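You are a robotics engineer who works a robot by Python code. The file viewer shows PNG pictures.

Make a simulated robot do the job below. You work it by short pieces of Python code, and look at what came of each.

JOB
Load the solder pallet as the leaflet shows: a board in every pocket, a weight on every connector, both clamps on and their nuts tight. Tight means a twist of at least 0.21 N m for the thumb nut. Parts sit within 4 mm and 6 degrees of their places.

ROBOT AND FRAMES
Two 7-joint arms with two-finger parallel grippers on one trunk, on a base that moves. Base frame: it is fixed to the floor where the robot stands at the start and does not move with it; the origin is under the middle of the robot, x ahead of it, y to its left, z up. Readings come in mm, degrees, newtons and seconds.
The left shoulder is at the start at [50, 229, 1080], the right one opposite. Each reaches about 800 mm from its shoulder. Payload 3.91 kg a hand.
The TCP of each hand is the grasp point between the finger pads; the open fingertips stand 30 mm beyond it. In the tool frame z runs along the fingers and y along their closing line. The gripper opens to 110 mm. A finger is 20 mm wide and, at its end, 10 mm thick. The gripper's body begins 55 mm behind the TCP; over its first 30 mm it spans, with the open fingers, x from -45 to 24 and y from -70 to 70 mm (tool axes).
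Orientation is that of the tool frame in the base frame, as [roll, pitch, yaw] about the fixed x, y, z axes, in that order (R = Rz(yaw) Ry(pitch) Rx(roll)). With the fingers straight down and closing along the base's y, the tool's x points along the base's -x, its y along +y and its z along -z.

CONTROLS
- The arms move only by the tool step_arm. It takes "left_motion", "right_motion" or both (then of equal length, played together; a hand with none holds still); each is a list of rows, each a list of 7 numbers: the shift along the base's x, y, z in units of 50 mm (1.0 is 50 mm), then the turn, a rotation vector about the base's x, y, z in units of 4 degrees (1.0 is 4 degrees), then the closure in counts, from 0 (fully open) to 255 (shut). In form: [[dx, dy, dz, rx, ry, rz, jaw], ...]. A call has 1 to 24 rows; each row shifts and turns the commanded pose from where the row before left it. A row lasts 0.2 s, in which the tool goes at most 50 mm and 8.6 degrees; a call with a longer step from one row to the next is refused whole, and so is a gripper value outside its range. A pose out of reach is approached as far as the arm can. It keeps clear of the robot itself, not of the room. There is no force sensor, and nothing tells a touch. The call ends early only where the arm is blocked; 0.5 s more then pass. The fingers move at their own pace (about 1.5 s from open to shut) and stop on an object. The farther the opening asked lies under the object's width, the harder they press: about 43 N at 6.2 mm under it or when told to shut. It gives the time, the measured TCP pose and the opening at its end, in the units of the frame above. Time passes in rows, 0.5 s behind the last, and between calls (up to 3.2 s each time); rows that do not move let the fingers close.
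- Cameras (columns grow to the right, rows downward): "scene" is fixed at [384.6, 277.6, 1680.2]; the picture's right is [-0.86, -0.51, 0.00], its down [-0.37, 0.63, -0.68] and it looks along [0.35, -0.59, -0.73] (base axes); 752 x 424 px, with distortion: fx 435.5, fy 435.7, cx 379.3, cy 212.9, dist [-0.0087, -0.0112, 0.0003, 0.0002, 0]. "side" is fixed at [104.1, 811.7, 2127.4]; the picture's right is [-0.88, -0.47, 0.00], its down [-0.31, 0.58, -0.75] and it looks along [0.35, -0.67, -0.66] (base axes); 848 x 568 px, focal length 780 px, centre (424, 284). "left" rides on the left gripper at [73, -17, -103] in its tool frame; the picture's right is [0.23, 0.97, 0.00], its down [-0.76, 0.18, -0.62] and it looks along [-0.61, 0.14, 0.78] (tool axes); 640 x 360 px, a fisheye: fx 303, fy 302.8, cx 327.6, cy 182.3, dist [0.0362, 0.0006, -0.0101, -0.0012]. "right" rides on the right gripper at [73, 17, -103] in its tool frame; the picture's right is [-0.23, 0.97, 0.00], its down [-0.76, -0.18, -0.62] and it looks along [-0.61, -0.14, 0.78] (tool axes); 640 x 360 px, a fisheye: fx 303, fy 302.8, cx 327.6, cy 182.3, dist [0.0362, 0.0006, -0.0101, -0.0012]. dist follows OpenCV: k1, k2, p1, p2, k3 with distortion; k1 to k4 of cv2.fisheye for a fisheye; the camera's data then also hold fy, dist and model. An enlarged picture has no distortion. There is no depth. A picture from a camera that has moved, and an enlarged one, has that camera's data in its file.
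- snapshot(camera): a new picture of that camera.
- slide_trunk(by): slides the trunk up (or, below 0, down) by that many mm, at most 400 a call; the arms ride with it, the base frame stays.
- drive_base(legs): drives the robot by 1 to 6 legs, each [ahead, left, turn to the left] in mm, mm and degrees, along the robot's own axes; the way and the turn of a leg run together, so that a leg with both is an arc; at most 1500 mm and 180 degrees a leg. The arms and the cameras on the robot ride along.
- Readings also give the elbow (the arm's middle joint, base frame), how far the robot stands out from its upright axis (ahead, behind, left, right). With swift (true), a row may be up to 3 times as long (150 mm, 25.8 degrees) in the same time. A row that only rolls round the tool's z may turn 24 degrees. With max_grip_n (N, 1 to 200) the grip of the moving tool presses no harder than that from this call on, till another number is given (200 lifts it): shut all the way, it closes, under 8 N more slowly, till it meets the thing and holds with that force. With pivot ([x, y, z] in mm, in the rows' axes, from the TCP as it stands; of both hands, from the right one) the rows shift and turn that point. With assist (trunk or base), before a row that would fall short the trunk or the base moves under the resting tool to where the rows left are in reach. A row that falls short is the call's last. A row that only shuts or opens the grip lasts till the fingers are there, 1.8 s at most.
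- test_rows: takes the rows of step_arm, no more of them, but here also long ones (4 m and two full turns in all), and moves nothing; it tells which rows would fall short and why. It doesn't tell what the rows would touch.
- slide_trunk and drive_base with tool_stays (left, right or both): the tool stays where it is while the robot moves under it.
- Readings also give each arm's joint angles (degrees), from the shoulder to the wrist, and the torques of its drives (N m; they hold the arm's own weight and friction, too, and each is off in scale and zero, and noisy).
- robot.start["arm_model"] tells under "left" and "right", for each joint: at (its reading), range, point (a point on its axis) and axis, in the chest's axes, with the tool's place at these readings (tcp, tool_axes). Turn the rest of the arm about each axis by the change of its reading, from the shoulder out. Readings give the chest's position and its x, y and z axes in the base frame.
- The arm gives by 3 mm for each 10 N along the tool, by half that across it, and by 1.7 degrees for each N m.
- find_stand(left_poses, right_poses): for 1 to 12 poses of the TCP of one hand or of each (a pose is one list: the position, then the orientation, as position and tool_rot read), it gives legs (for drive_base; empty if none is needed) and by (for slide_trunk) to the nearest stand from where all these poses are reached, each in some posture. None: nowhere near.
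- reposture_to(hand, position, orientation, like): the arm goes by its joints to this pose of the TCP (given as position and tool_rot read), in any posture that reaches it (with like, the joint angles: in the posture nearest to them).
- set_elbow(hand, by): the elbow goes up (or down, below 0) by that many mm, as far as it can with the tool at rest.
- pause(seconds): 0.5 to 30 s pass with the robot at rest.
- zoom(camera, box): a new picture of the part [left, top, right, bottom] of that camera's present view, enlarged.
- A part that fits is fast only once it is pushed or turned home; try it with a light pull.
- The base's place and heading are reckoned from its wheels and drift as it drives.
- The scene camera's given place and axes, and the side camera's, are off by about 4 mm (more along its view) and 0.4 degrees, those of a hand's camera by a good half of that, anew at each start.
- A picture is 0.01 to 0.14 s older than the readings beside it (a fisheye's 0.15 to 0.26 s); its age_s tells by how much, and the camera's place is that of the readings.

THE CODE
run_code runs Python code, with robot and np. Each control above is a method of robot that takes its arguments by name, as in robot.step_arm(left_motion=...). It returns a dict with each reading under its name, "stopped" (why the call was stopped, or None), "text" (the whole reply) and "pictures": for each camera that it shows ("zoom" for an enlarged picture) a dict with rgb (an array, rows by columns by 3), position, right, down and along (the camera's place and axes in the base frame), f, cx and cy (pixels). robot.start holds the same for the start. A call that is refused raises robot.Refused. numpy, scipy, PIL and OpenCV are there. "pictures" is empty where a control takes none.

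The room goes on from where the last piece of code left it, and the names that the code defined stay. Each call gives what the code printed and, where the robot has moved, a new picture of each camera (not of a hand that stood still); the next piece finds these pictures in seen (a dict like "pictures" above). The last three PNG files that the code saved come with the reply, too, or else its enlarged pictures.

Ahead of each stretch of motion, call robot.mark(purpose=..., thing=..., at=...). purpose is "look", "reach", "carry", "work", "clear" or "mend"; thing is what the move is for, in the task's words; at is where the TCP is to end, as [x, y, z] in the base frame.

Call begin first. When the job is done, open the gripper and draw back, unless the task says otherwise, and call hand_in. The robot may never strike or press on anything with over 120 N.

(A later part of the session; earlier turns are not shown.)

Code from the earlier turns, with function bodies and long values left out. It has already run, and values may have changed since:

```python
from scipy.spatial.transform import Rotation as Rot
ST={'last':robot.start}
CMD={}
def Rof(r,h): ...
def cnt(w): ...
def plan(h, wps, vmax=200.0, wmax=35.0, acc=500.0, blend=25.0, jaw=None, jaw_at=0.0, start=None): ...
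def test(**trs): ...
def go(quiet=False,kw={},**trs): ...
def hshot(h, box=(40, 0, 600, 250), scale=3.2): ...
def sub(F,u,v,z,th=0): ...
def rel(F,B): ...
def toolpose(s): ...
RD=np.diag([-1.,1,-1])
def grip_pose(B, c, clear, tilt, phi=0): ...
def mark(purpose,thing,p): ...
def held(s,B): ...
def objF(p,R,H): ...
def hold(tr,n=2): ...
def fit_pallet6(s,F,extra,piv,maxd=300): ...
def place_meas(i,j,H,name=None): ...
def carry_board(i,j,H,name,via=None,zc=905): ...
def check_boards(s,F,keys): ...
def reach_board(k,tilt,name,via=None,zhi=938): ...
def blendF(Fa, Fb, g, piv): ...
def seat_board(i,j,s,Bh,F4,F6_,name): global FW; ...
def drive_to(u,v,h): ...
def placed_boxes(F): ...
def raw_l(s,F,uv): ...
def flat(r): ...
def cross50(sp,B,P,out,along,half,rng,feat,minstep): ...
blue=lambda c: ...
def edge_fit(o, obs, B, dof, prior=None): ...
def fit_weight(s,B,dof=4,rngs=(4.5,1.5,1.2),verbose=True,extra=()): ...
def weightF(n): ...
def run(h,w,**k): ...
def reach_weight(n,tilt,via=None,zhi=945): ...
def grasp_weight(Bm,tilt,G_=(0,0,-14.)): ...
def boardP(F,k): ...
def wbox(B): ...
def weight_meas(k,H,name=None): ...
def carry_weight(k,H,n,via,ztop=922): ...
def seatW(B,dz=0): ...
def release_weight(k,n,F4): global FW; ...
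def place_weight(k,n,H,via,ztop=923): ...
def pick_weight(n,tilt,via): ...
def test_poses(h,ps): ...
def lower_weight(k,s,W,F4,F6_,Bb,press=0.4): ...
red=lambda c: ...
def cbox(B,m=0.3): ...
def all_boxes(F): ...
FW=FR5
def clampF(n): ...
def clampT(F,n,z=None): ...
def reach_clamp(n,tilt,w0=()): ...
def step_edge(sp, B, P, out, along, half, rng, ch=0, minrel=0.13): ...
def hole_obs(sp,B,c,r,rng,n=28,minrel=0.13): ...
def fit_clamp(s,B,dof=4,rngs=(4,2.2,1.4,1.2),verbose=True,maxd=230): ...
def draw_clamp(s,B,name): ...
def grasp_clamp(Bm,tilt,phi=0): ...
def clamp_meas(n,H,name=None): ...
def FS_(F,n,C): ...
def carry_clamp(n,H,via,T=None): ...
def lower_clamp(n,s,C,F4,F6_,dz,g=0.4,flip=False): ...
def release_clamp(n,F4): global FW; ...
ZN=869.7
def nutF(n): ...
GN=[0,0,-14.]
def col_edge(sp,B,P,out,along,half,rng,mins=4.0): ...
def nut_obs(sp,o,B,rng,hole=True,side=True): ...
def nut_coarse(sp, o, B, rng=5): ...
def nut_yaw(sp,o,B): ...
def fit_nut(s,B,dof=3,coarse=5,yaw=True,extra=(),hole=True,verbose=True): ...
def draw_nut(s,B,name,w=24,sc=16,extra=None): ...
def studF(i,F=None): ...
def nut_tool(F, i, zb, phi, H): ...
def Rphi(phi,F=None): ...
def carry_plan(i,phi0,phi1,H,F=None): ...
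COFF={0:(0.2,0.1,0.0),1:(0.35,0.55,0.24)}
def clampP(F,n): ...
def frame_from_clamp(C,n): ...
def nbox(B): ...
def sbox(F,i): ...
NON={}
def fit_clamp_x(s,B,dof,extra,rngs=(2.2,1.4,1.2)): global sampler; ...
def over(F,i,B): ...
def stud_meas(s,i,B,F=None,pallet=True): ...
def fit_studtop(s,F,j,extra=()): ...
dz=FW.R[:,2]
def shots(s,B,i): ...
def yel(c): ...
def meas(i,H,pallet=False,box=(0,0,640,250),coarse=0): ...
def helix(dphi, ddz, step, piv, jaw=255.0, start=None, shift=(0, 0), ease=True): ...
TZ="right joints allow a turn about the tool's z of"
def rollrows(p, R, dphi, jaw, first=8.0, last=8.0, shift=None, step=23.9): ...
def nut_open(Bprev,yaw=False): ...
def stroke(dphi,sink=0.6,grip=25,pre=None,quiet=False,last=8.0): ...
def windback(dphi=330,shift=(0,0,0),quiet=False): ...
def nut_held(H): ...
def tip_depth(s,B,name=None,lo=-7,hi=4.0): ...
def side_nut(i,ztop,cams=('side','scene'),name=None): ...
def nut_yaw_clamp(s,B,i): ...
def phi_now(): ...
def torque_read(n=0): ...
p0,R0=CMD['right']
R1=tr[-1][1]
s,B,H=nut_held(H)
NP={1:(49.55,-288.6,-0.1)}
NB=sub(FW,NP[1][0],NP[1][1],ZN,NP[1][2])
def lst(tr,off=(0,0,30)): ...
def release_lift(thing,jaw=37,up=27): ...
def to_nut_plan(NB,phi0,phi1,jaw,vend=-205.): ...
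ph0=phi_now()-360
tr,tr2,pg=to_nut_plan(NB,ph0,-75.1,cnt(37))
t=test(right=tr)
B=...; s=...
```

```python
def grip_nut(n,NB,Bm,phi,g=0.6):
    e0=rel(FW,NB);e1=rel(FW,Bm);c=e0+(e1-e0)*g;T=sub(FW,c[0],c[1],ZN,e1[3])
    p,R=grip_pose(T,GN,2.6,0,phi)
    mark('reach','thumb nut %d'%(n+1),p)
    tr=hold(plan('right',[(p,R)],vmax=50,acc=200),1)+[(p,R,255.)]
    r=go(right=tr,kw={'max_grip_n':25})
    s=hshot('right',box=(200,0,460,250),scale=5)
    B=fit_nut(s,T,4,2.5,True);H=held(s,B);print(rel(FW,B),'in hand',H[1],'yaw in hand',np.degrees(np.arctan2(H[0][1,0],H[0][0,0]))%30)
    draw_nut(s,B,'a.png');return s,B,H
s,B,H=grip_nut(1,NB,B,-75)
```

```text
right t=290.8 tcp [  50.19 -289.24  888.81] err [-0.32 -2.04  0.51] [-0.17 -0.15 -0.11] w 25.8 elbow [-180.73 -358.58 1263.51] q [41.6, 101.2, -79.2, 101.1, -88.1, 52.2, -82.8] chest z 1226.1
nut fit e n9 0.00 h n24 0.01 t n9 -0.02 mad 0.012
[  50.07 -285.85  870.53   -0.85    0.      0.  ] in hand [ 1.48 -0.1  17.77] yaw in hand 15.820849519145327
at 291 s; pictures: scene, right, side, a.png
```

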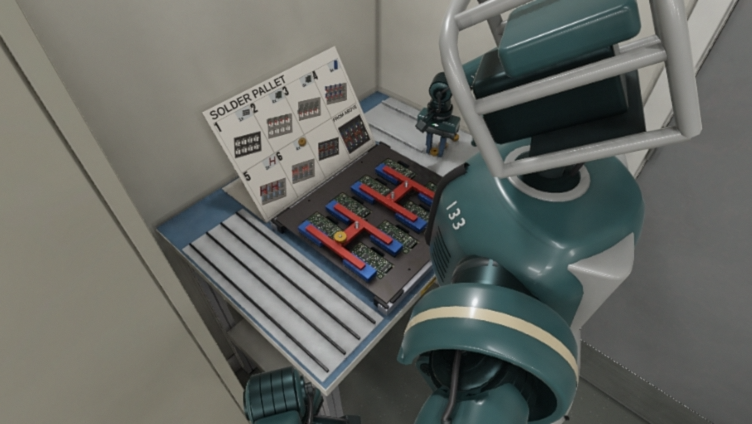

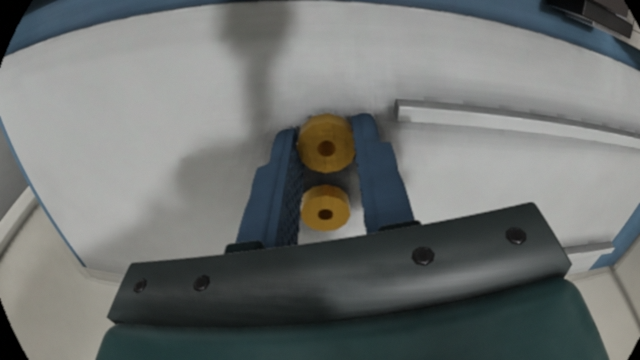

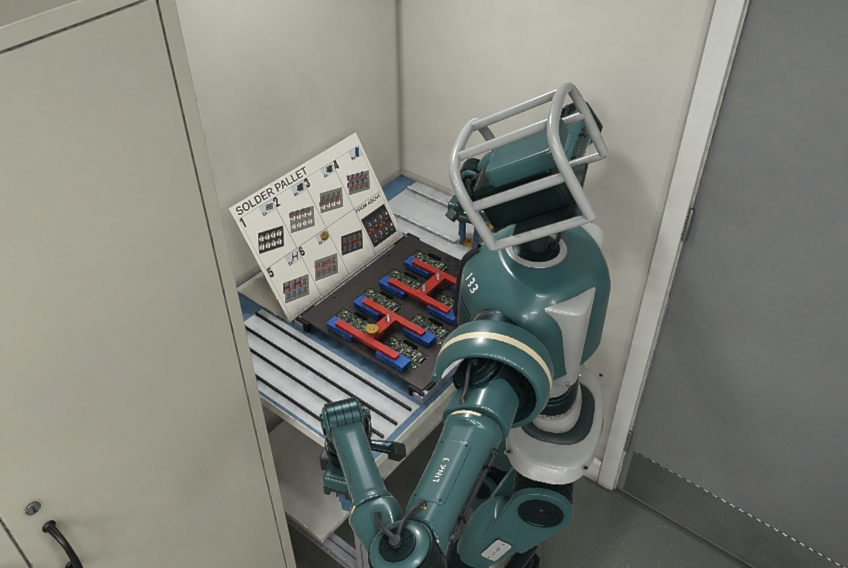

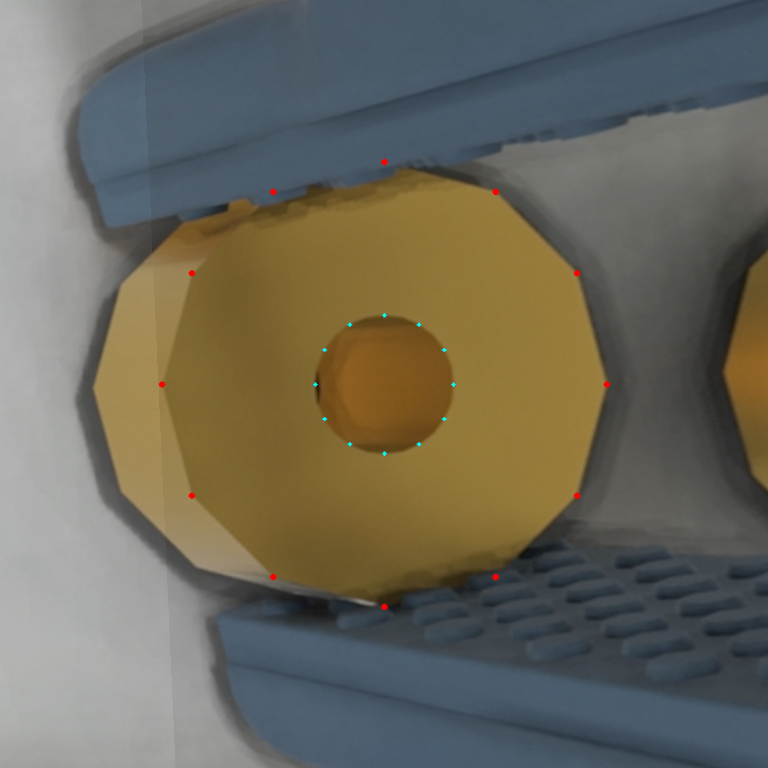

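```python
COFF[0]=(0.2,1.0,0.0)
FN=sub(FW,1.5,0.7,0.3)
def carry_plan(i,phi0,phi1,H,F):
    p0,R0=CMD['right'];l0=FW.l(p0);ph,Rh=nut_tool(F,i,930.6,phi1,H);lh=FW.l(ph);d=lh-l0;d[2]=0;L=np.linalg.norm(d)
    x1=max(45.,l0[1]*-1-235)/L
    w=[(FW.w(l0+[0,0,38]),R0),(FW.w(np.r_[(l0+d*x1)[:2],lh[2]+20]),Rphi(phi0+8)),(FW.w(np.r_[(l0+d*(x1+1)/2)[:2],lh[2]+26]),Rphi(phi0+8+(phi1-phi0-8)*0.5)),(FW.w(lh+[0,0,18]),Rh),(FW.w(lh+[0,0,9]),Rh)]
    tr=plan('right',w,vmax=215,wmax=42,acc=500,blend=25)
    tr2=hold(plan('right',[(ph,Rh)],vmax=25,acc=120,start=tr[-1][:2]))
    return tr,tr2
tr,tr2=carry_plan(1,phi_now(),72,H,FN);lst(tr,H[1]+[0,0,14])
t=test(right=tr);print(t)
def hover_meas(i,H,F):
    s=hshot('right',box=(0,0,640,250),scale=4)
    B0=objF(*toolpose(s),H);B=fit_nut(s,B0,4,0,False);print('nut in hand',held(s,B)[1],'change',rel(B0,B))
    M=stud_meas(s,i,B,F);return s,B,M
if 'every row' in t and len(tr)<=24:
    mark('carry','thumb nut 2 onto its stud',tr2[-1][0])
    go(right=tr,quiet=True);r=go(right=tr2);print(r[TZ])
    s,B,M=hover_meas(1,H,FN);shots(s,B,1)
```

```text
[  50 -286  866] -75 | [  50 -282  894] -75 | [  46 -257  926] -71 | [  42 -231  949] -65 | [  39 -211  952] -57 | [  36 -190  952] -49 | [  32 -170  953] -41 | [  29 -150  954] -33 | [  26 -130  955] -24 | [  23 -110  955] -16 | [ 20 -90 956] -8 | [ 17 -70 957] 0 | [ 14 -50 956] 9 | [ 12 -30 955] 17 | [  9 -10 954] 25 | [  6  10 953] 33 | [  3  30 952] 42 | [  0  50 951] 50 | [ -2  70 951] 58 | [ -5  90 950] 66 | [ -7 103 948] 72 | [ -7 104 940] 72 | 
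 22 max turn/row 8.24
every row is in reach
right t=296.7 tcp [ -8.65 104.08 963.21] err [-1.96 -1.06  0.54] [ 0.03 -0.22  0.21] w 25.8 elbow [ -13.41 -194.39 1125.91] q [59.4, 48.3, -71.5, 123.8, -109.5, 96.5, -159.1] chest z 1229.1
[340.0, -10.0]
nut fit e n8 0.00 h n24 -0.01 t n8 -0.01 mad 0.014
nut in hand [ 1.54 -0.1  17.72] change [-0.01  0.05  0.05  0.07  0.    0.  ]
clamp fit L-1/0 n6 -0.00 L+1/0 n3 -0.00 i-1/0 n19 -0.01 mad 0.026
clamp fit L-1/0 n6 -0.00 L+1/0 n3 -0.00 i-1/0 n19 -0.01 mad 0.010
pallet fit n 39 (u 19, v 20) inl 37 mad 0.036 centre [ 759.92 -369.56  878.65] yaw -10.28 tilt [-0.05 -0.02]
c4 nut over stud (u,v,gap,tilts) [-0.65 -1.22  3.17 -0.2   0.  ] stud in FW [ -6.37 104.91 927.78]
c6 nut over stud (u,v,gap,tilts) [-0.92 -1.22  3.08 -0.33 -0.16] stud in FW [ -6.17 104.89 927.86]
p4 nut over stud (u,v,gap,tilts) [-0.4  -1.3   2.82 -0.2   0.  ] stud in FW [ -6.62 104.99 928.13]
p6 nut over stud (u,v,gap,tilts) [-0.5  -1.31  2.81 -0.23 -0.04] stud in FW [ -6.53 104.99 928.14]
at 297 s; pictures: scene, right, side, a.png
```

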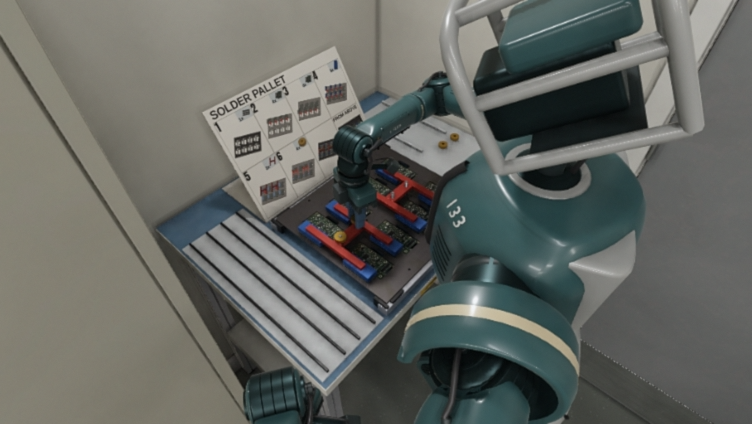

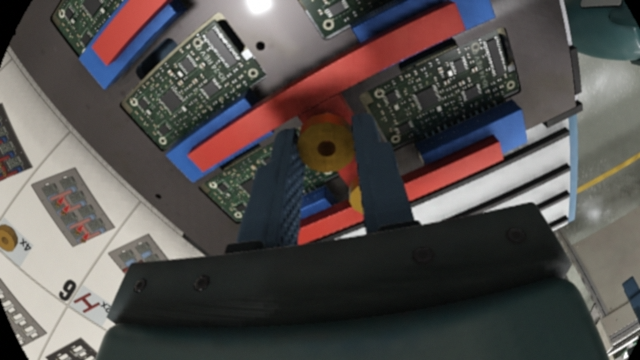

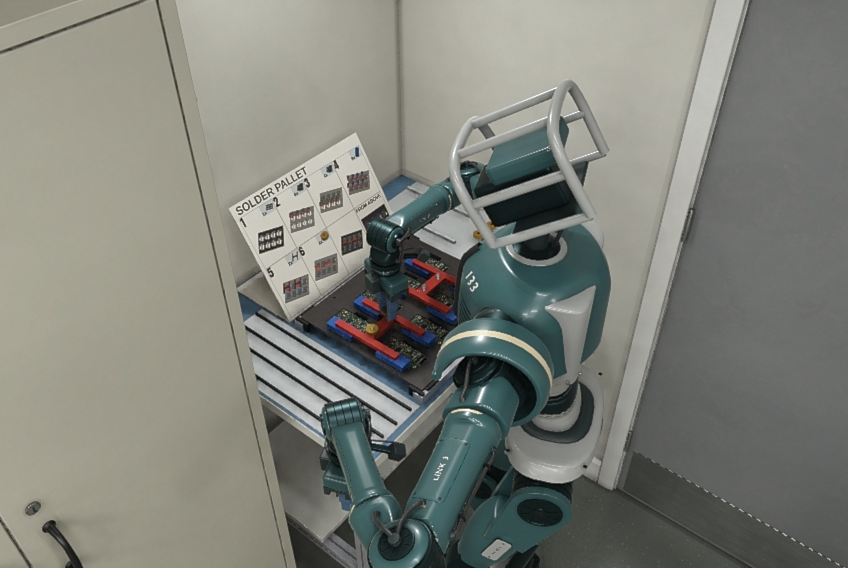

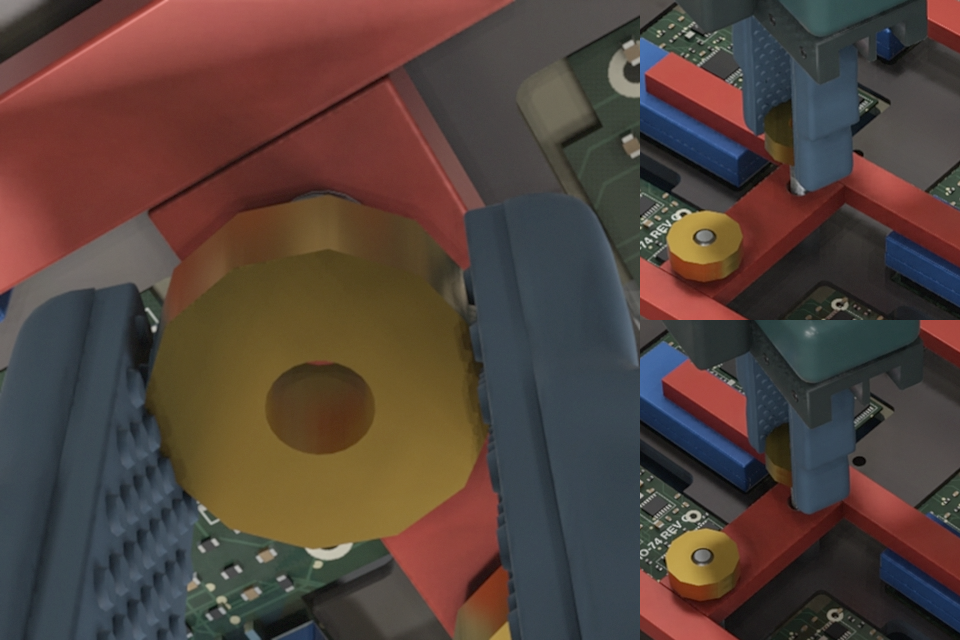

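```python
def slide_on(n,du,dv,depth):
    p0,R0=CMD['right'];d=FW.R@np.array([du,dv,0])
    zs=[1.0,3.4]+list(np.linspace(3.4,depth,5)[1:])
    tr=hold([(p0+d-z*dz,R0,255.) for z in zs],1)
    mark('carry','thumb nut %d onto its stud'%(n+1),tr[-1][0]);r=go(right=tr);print(r['right_joint torques']);return r
H=held(s,B)
r=slide_on(1,0.55,0.6,13.3)
s,B,H=nut_held(H);zt=tip_depth(s,B);shots(s,B,1)
```

```text
right t=298.5 tcp [ -6.71 104.03 951.01] err [-0.57 -1.71  1.64] [ 0.13 -0.25  0.11] w 25.0 elbow [ -11.3  -195.93 1120.21] q [58.2, 48.2, -72.5, 123.1, -111.4, 95.1, -159.5] chest z 1229.1
[10.16, 0.75, 4.7, 2.89, 0.25, -0.36, 0.11]
nut fit e n9 -0.01 h n24 0.01 t n9 0.00 mad 0.012
nut in FW [ -6.17 104.95 931.24 140.1   -0.29  -0.17] in hand [ 0.84 -0.14 18.12] yaw in hand mod 30: 22.0
stud tip rel. nut top -4.32 sideways 0.02 n 21 mad 0.012
at 299 s; pictures: scene, right, side, a.png
```

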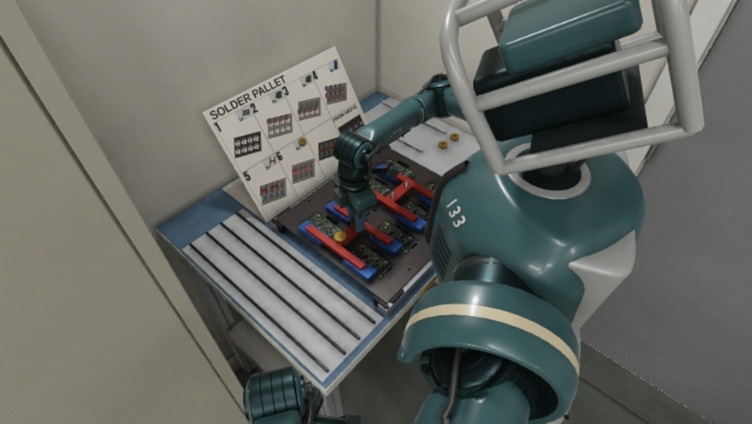

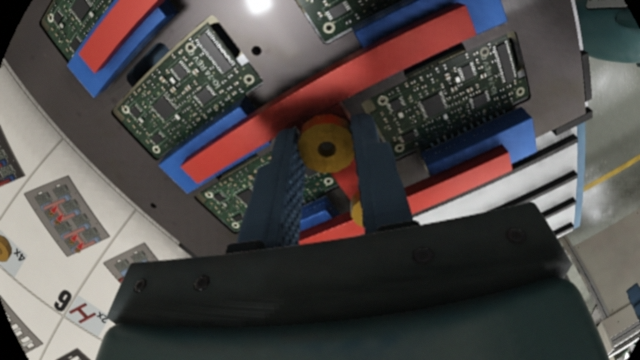

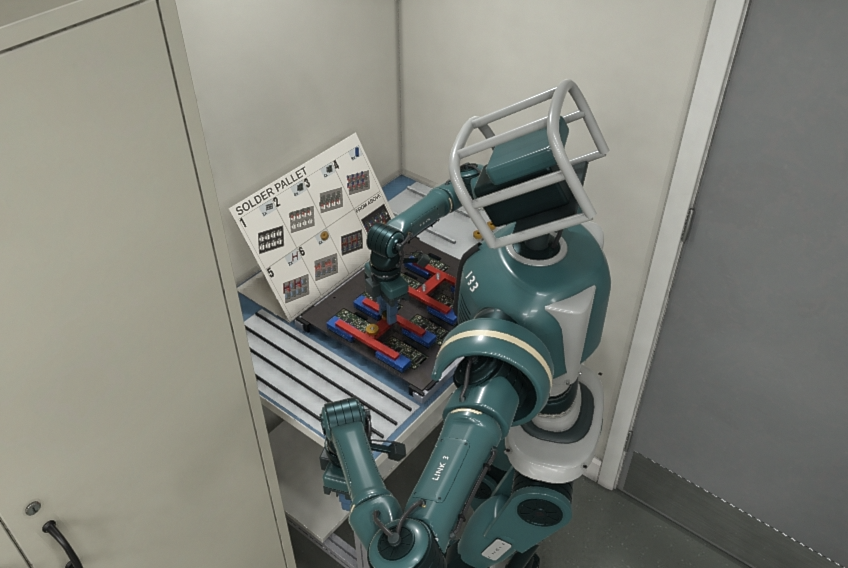

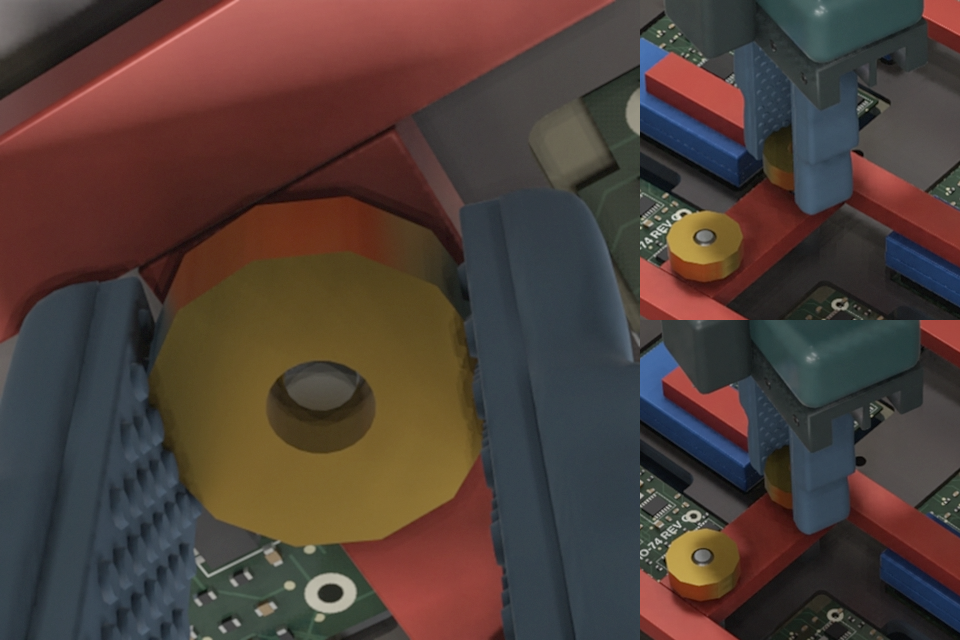

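```python
def first_stroke(n,dphi,H):
    tr=helix(-dphi,0.9,22,H[1]);t=test(right=tr)
    if 'every row' not in t: raise RuntimeError(t)
    mark('work','screw thumb nut %d down'%(n+1),tr[-1][0]);r=go(right=tr,kw={'swift':True});print(r[TZ]);torque_read();return r
def axis_shift(B,g=1.0):
    d=FW.l(B.o)-FW.l(CMD['right'][0]);return d[:2]*g
r=first_stroke(1,320,H)
s,B,H=nut_held(H);zt=tip_depth(s,B)
sh=axis_shift(B);print('shift',sh)
r=windback(330,(sh[0],sh[1],0.3))
s,B,H=nut_open(B,True);zt=tip_depth(s,B);shots(s,B,1)
```

```text
right t=302.1 tcp [ -8.11 104.49 949.81] err [-1.4  -1.13  1.34] [ 0.32  0.02 -0.09] w 25.0 elbow [ -37.97 -187.37 1066.61] q [43.7, 43.5, -55.5, 123.1, -117.9, 105.4, 155.7] chest z 1228.0
[20.0, -330.0]
j7 torque 0.19 wrist give -0.09 deg opening 25.0
nut fit e n9 -0.01 h n24 0.00 t n10 -0.01 mad 0.010
nut in FW [ -6.24 104.91 930.45 179.86  -0.21  -0.17] in hand [ 0.93 -0.12 18.01] yaw in hand mod 30: 22.0
stud tip rel. nut top -3.17 sideways -0.00 n 21 mad 0.013
shift [ 0.47 -0.72]
right t=306.1 tcp [ -8.51 105.02 948.61] err [-2.27  0.12 -0.16] [ 0.28 -0.14  0.31] w 35.0 elbow [   1.31 -194.86 1164.01] q [72.3, 49.9, -88.9, 123.2, -106.5, 85.6, -166.6] chest z 1228.0
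torques [10.74, 1.86, 5.08, 2.21, -0.02, -0.13, 0.11] [350.0, 0.0]
nut fit e n18 0.01 h n24 0.00 t n12 -0.01 mad 0.008
nut in FW [  -5.99  104.37  931.66 -174.32    0.      0.  ] in hand [ 0.6  -0.29 17.1 ] yaw in hand mod 30: 16.6
stud tip rel. nut top -3.16 sideways 0.01 n 21 mad 0.011
at 306 s; pictures: scene, right, side, a.png
```

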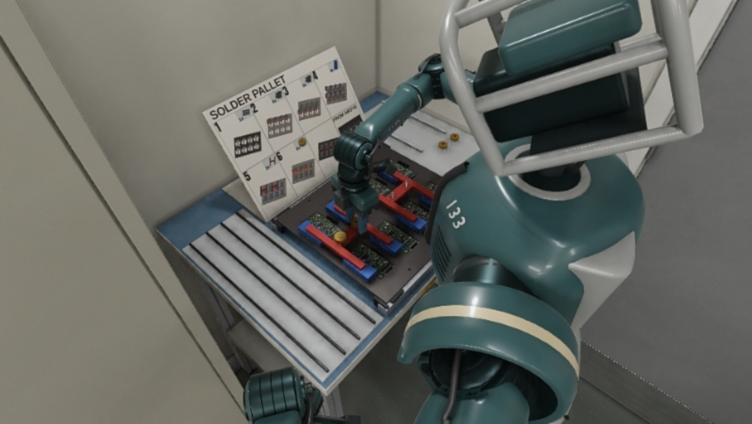

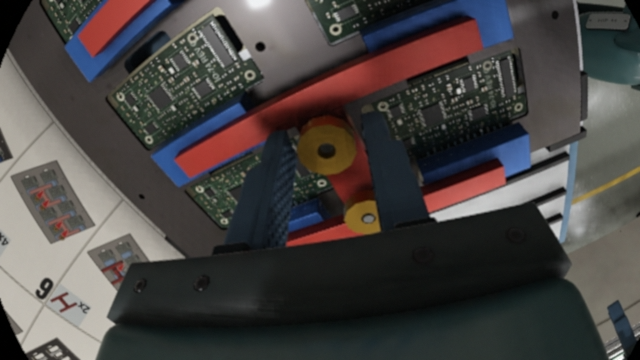

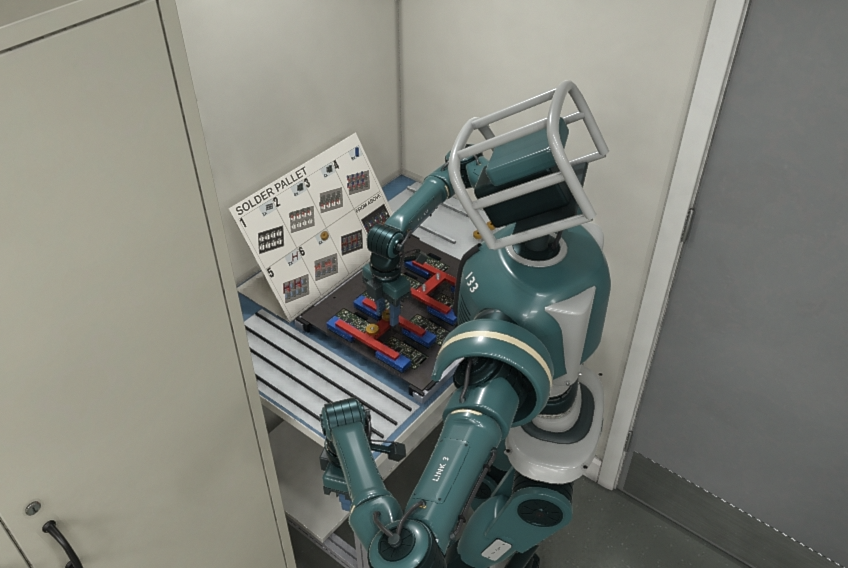

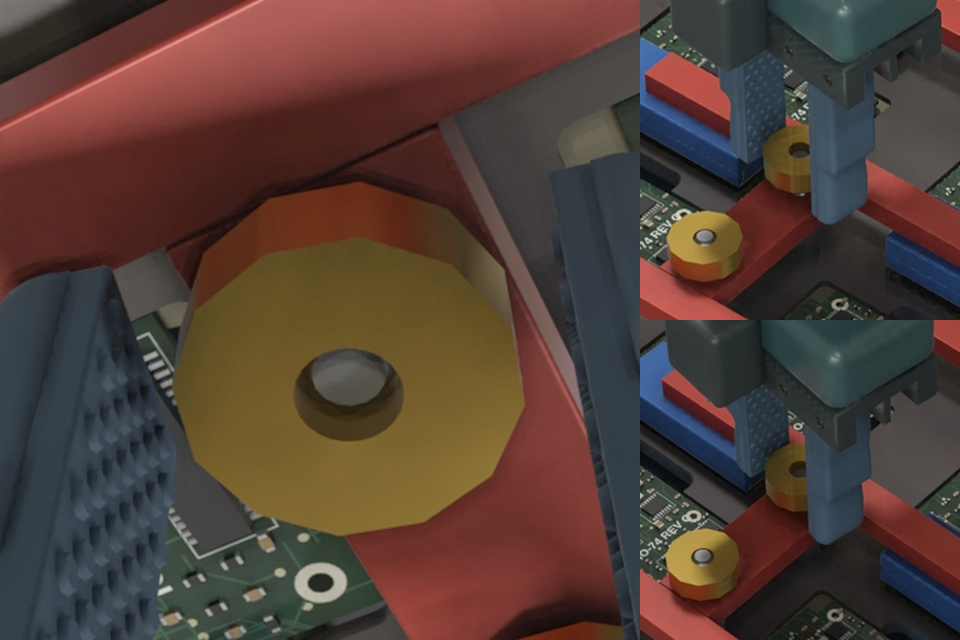

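```python
def cycle(n,dphi,H,zoff,sink=0.4,back=330,lat=True):
    mark('work','screw thumb nut %d down'%(n+1),CMD['right'][0]-sink*dz)
    r=stroke(dphi,sink,quiet=True);torque_read()
    s,B,H=nut_held((H[0],H[1]*[1,0,1]));zt=tip_depth(s,B)
    if zt is None: raise RuntimeError('tip')
    return s,B,H,zt
def wind(n,B,zt,zoff,back=330,g=0.5):
    sh=np.clip(axis_shift(B,g),-0.8,0.8);zs=np.clip(927.6-zt+18.4+zoff-FW.l(CMD['right'][0])[2],-1.5,1.0)
    r=windback(back,(sh[0],sh[1],zs),quiet=True)
    s,B,H=nut_open(B,True);return s,B,H
for k in range(3):
    s,B,H,zt2=cycle(1,330,H,0.9)
    if abs(zt2-zt-1.146)>0.2: print('unexpected advance',zt2-zt);break
    zt=zt2
    s,B,H=wind(1,B,zt,0.9)
zt=tip_depth(s,B);shots(s,B,1)
```

```text
torques [11.16, 3.18, 5.0, 3.43, -0.02, 0.02, 0.08] [20.0, -330.0]
j7 torque 0.08 wrist give 0.21 deg opening 26.7
nut fit e n10 -0.00 h n24 -0.02 t n11 0.03 mad 0.014
nut in FW [  -5.9   104.3   931.59 -149.4     0.16    0.17] in hand [ 0.73 -0.1  16.78] yaw in hand mod 30: 21.6
stud tip rel. nut top -2.02 sideways -0.01 n 21 mad 0.008
torques [10.4, 0.9, 4.93, 1.6, -0.13, -0.13, 0.07] [350.0, 0.0]
nut fit e n21 -0.00 h n24 0.01 t n15 -0.01 mad 0.008
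nut in FW [  -6.43  104.32  929.39 -149.58    0.      0.  ] in hand [ 0.4   0.33 19.53] yaw in hand mod 30: 21.7
torques [12.47, 2.71, 5.66, 3.85, 0.01, 0.15, 0.1] [20.0, -330.0]
j7 torque 0.1 wrist give 0.21 deg opening 26.9
nut fit e n10 0.01 h n24 -0.01 t n11 0.00 mad 0.008
nut in FW [  -5.87  104.38  930.09 -119.41    0.01   -0.07] in hand [ 0.36 -0.11 18.43] yaw in hand mod 30: 21.6
stud tip rel. nut top -0.83 sideways -0.01 n 21 mad 0.010
torques [10.04, 1.0, 5.02, 1.61, -0.11, -0.14, 0.11] [350.0, 0.0]
nut fit e n21 0.00 h n24 -0.01 t n15 -0.01 mad 0.008
nut in FW [  -5.84  104.47  928.08 -119.45    0.      0.  ] in hand [ 0.11 -0.15 19.65] yaw in hand mod 30: 21.6
torques [10.05, 2.4, 4.94, 2.65, -0.06, -0.01, 0.16] [20.0, -330.0]
j7 torque 0.16 wrist give 0.21 deg opening 25.0
nut fit e n9 0.01 h n24 -0.01 t n10 0.00 mad 0.006
nut in FW [ -5.86 104.42 928.95 -89.6    0.07   0.04] in hand [ 0.18 -0.09 18.38] yaw in hand mod 30: 21.7
stud tip rel. nut top 0.28 sideways -0.00 n 21 mad 0.011
torques [10.54, 1.0, 4.77, 2.2, -0.09, 0.04, 0.13] [350.0, 0.0]
nut fit e n21 0.00 h n24 -0.00 t n15 -0.01 mad 0.007
nut in FW [ -5.53 105.3  928.52 -89.5    0.     0.  ] in hand [-0.82 -0.22 18.1 ] yaw in hand mod 30: 21.7
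stud tip rel. nut top 0.29 sideways 0.00 n 21 mad 0.009
at 334 s; pictures: scene, side, a.png
```

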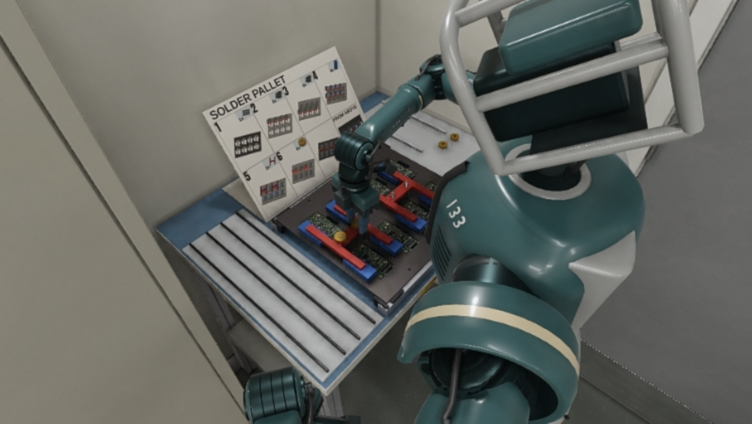

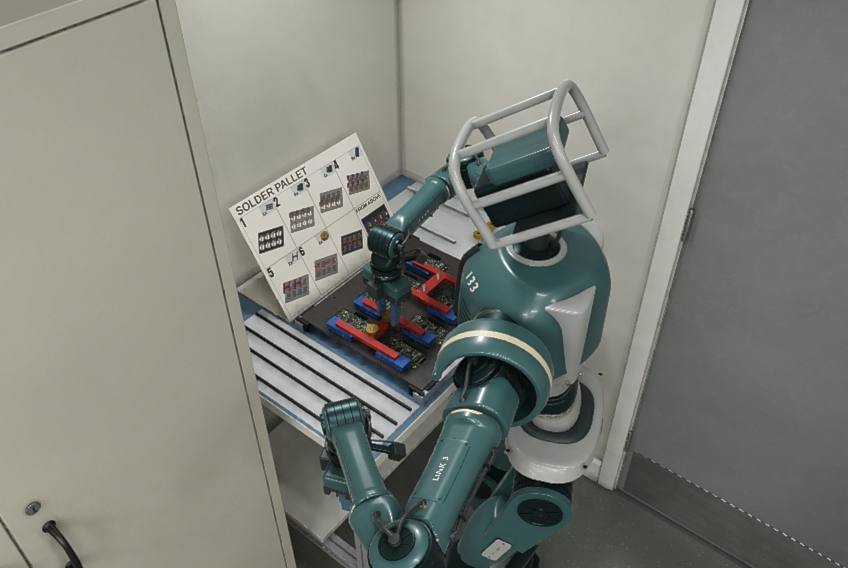

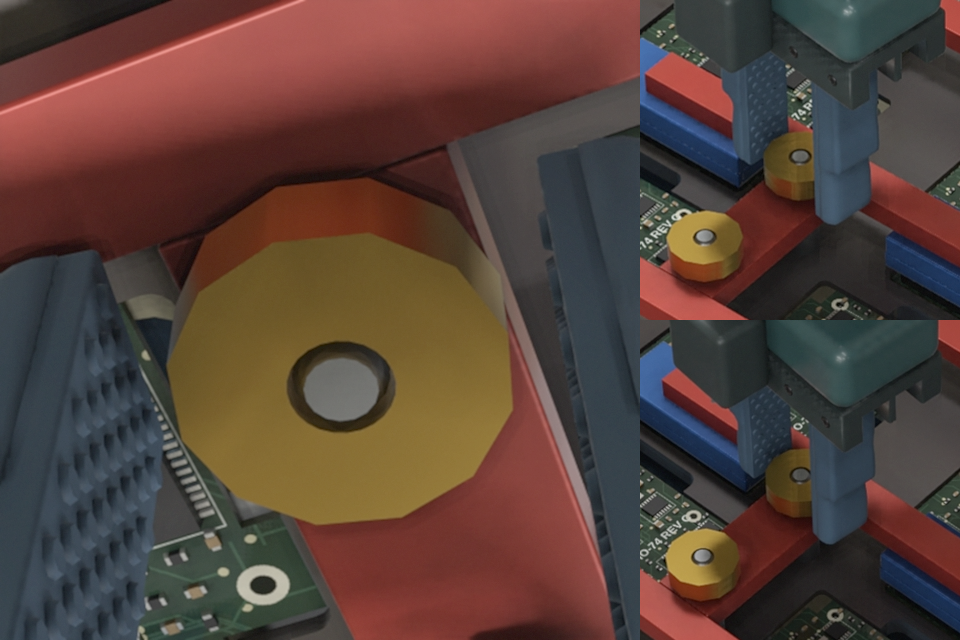

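```python
def final_stroke(n,total,grip=28,slow=48):
    p0,R0=CMD['right'];tr=[(p0,R0,255.)]+rollrows(p0,R0,-(total-slow),255.,shift=-0.2*dz,last=14.0)
    p1,R1,_=tr[-1];m=int(np.ceil(slow/8.));tr+=[(p1,Rot.from_rotvec(dz*np.radians(-slow*k/m)).as_matrix()@R1,255.) for k in range(1,m+1)]
    tr=hold(tr,1);t=test(right=tr)
    if 'every row' not in t: raise RuntimeError(t)
    mark('work','tighten thumb nut %d'%(n+1),p1);r=go(right=tr,kw={'max_grip_n':grip});torque_read();return r
r=final_stroke(1,146)
s,B,H=nut_held((H[0],H[1]*[1,0,1]));zt=tip_depth(s,B,lo=-1);side_nut(1,926.9);shots(s,B,1)
```

```text
right t=338.4 tcp [ -6.98 103.88 946.01] err [-1.07 -0.58 -0.41] [ 0.04 -0.09 -0.09] w 25.6 elbow [ -10.08 -197.64 1127.91] q [60.9, 48.9, -76.1, 122.9, -110.4, 92.9, -22.9] chest z 1226.6
j7 torque 0.03 wrist give -0.09 deg opening 25.6
nut fit e n10 0.00 h n24 0.00 t n10 -0.00 mad 0.014
nut in FW [ -6.1  104.64 928.22 133.22   0.05  -0.19] in hand [ 0.28 -0.08 18.2 ] yaw in hand mod 30: 12.8
stud tip rel. nut top 0.74 sideways -0.01 n 21 mad 0.008
side yaw mod 30 2.2 centre [-0.16  0.3 ] score 0.088
scene yaw mod 30 11.5 centre [-0.16  0.19] score 0.064
at 338 s; pictures: scene, right, side, a.png
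```

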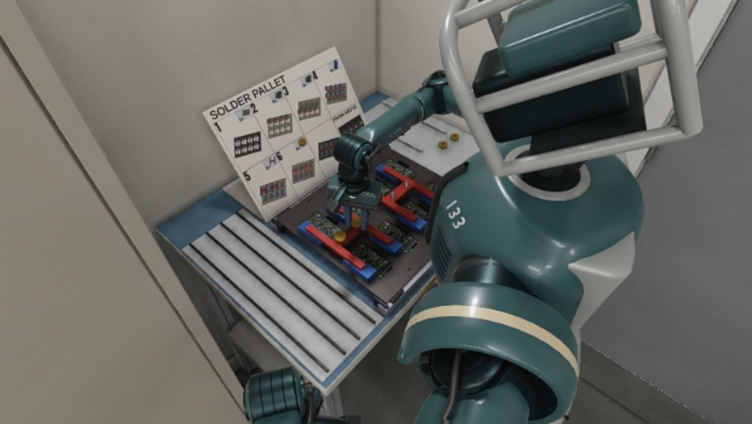

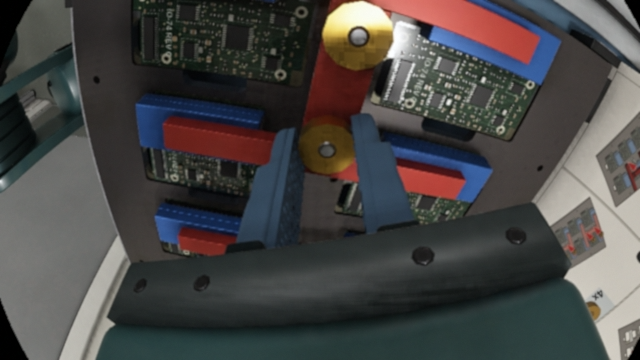

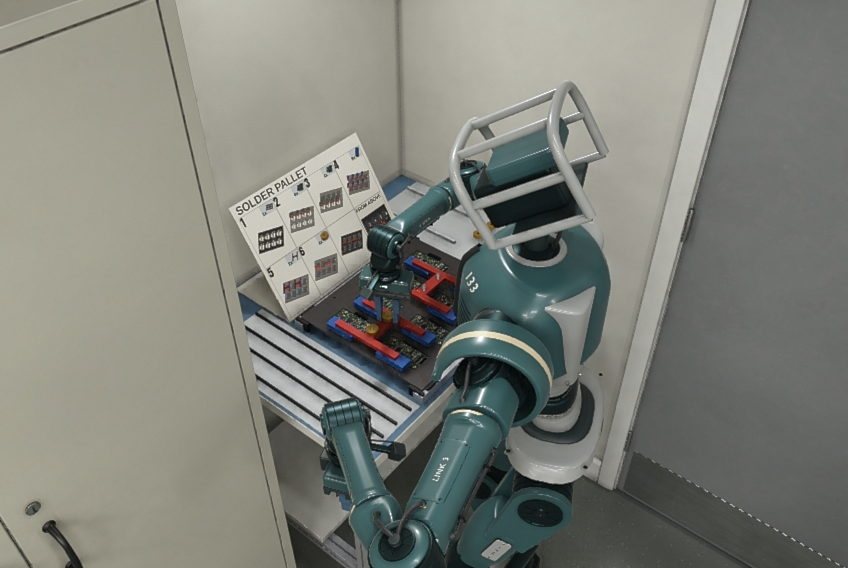

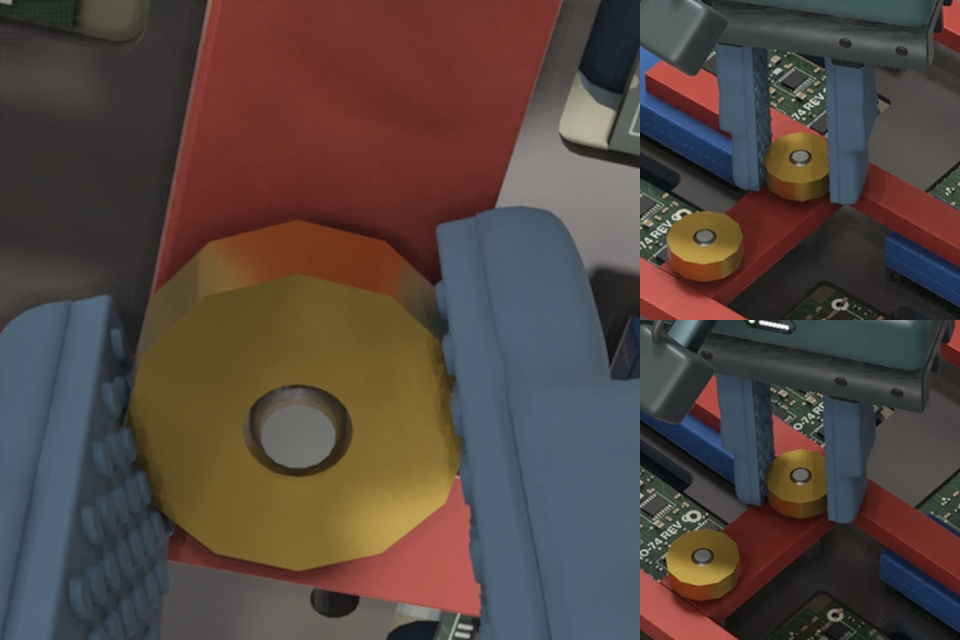

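```python
def twist(n,ang,grip=None):
    p1,R1=CMD['right'];m=int(np.ceil(ang/7.));tr=hold([(p1,Rot.from_rotvec(dz*np.radians(-ang*k/m)).as_matrix()@R1,255.) for k in range(1,m+1)],1)
    mark('work','tighten thumb nut %d'%(n+1),p1);r=go(right=tr,kw={} if grip is None else {'max_grip_n':grip},quiet=True);torque_read();return r
y0=rel(FW,B)[3]
r=twist(1,18)
s,B,H=nut_held(H);zt=tip_depth(s,B,lo=-1);print('nut turned',(rel(FW,B)[3]-y0+22)%30-22);shots(s,B,1)
```

```text
j7 torque 0.32 wrist give 0.51 deg opening 25.0
nut fit e n9 0.00 h n23 0.01 t n10 0.00 mad 0.013
nut in FW [ -6.03 104.63 927.91 119.14  -0.02  -0.15] in hand [ 0.24 -0.09 18.51] yaw in hand mod 30: 9.3
stud tip rel. nut top 0.77 sideways -0.01 n 21 mad 0.010
nut turned -14.080211831578524
at 339 s; pictures: scene, right, side, a.png
```

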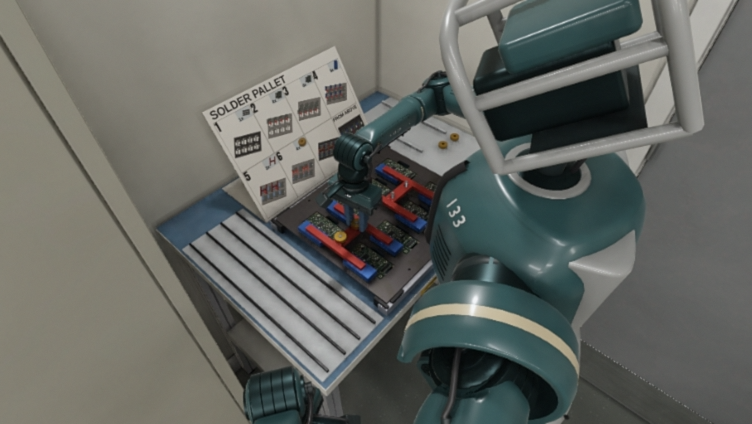

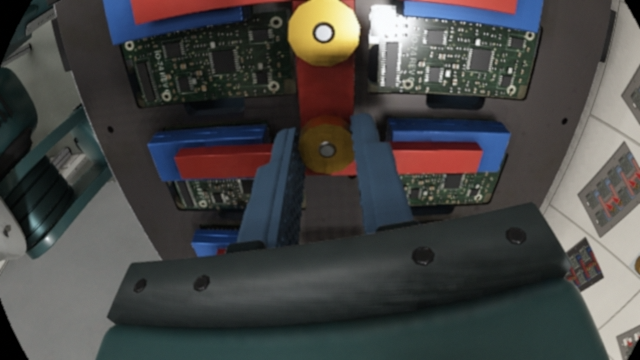

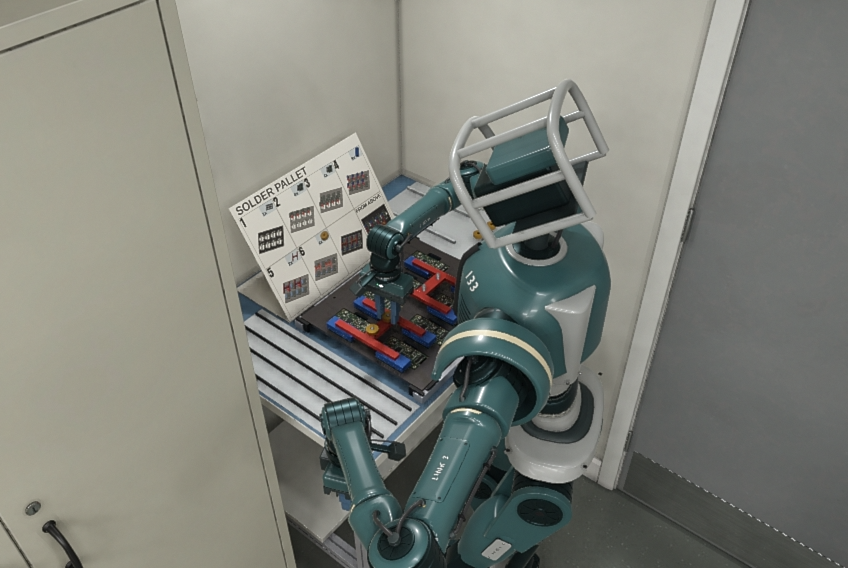

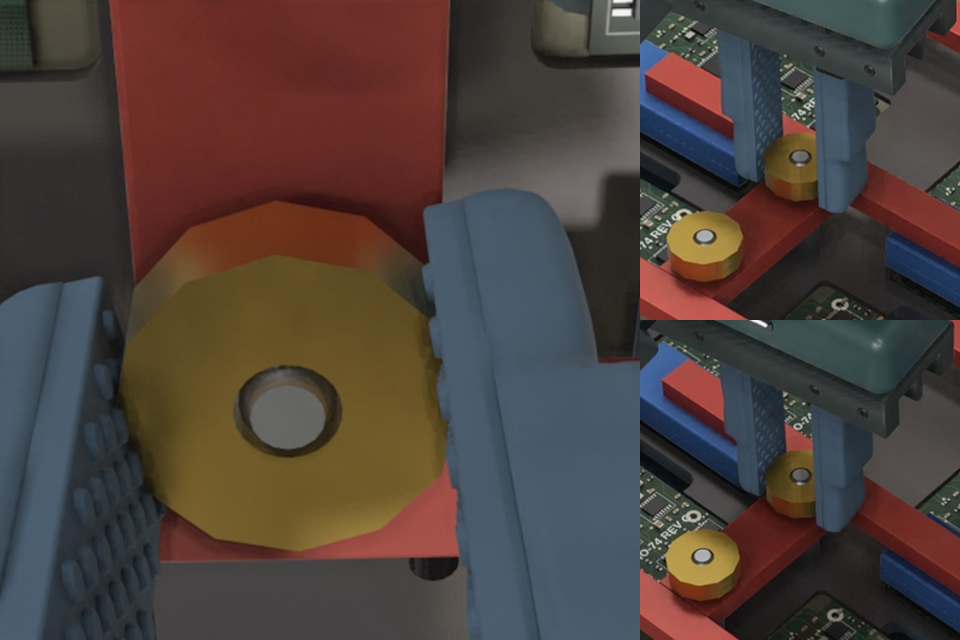

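```python
y0=rel(FW,B)[3]
r=twist(1,13,32)
s,B,H=nut_held(H);zt=tip_depth(s,B,lo=-1);print('nut turned',(rel(FW,B)[3]-y0+22)%30-22)
s2=hshot('right',box=(200,0,460,120),scale=5)
b=fit_nut(s2,sub(FW,-7,158.5,927.6,8),4,2,True);print('nut 1',rel(FW,b));tip_depth(s2,b,lo=-1)
shots(s,B,1)
```

```text
j7 torque 0.41 wrist give 0.51 deg opening 25.0
nut fit e n9 -0.01 h n24 0.01 t n10 -0.00 mad 0.015
nut in FW [ -6.04 104.19 927.69 107.43  -0.16  -0.04] in hand [-0.17 -0.08 18.73] yaw in hand mod 30: 8.1
stud tip rel. nut top 0.82 sideways -0.02 n 21 mad 0.010
nut turned -11.710054774773951
nut fit e n24 -0.00 h n24 0.00 t n6 0.00 mad 0.005
nut 1 [ -4.81 157.88 928.07   7.73   0.     0.  ]
stud tip rel. nut top 0.73 sideways -0.02 n 21 mad 0.011
at 340 s; pictures: scene, right, side, a.png
```

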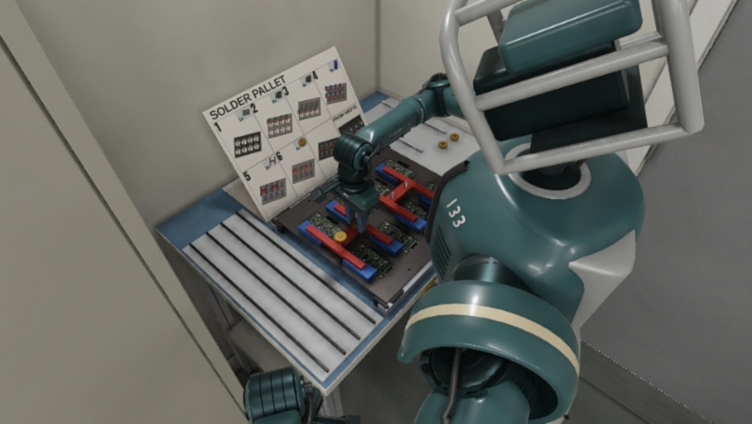

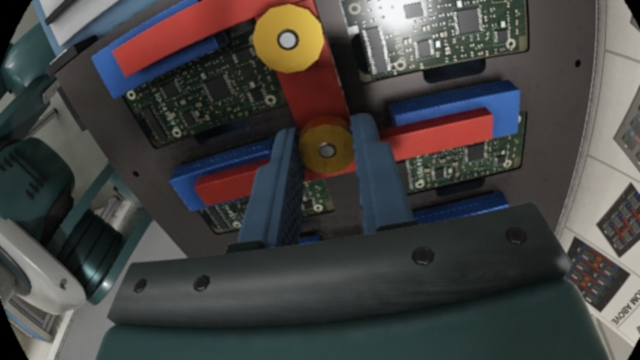

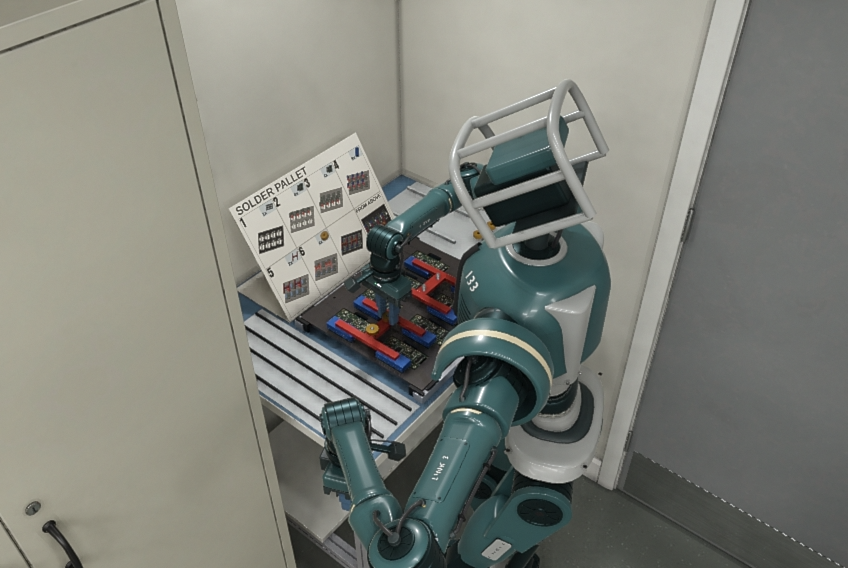

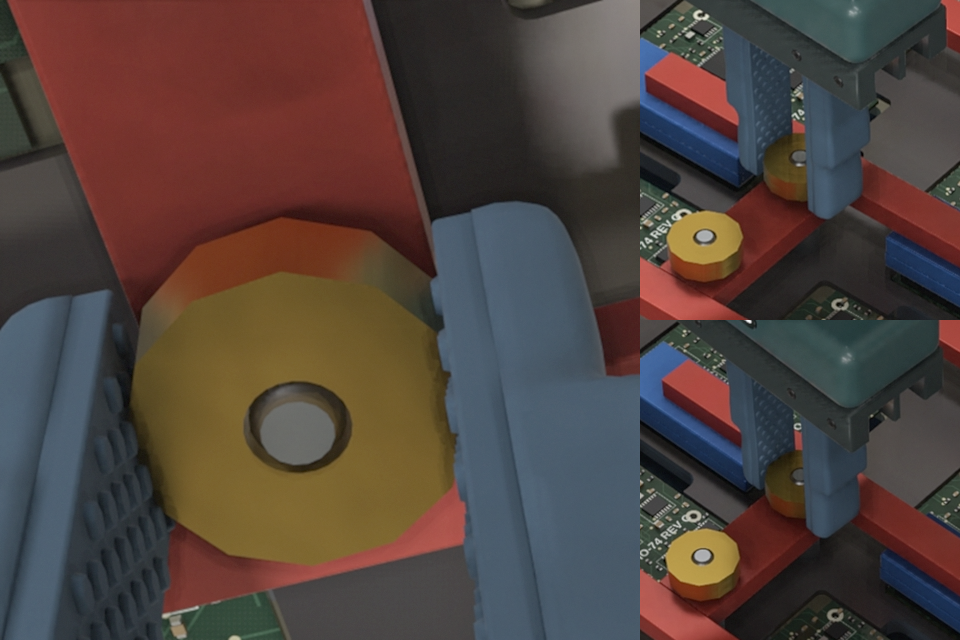

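```python
y0=rel(FW,B)[3]
r=twist(1,12,38)
s,B,H=nut_held(H);zt=tip_depth(s,B,lo=-1);print('nut turned',(rel(FW,B)[3]-y0+22)%30-22)
shots(s,B,1)
```

```text
j7 torque 0.51 wrist give 1.11 deg opening 24.9
nut fit e n9 -0.02 h n24 0.01 t n10 -0.00 mad 0.014
nut in FW [ -6.13 104.18 927.67  96.24  -0.09  -0.13] in hand [-0.25 -0.12 18.75] yaw in hand mod 30: 7.7
stud tip rel. nut top 0.84 sideways -0.02 n 21 mad 0.007
nut turned -11.191377946825938
at 341 s; pictures: scene, right, side, a.png
```

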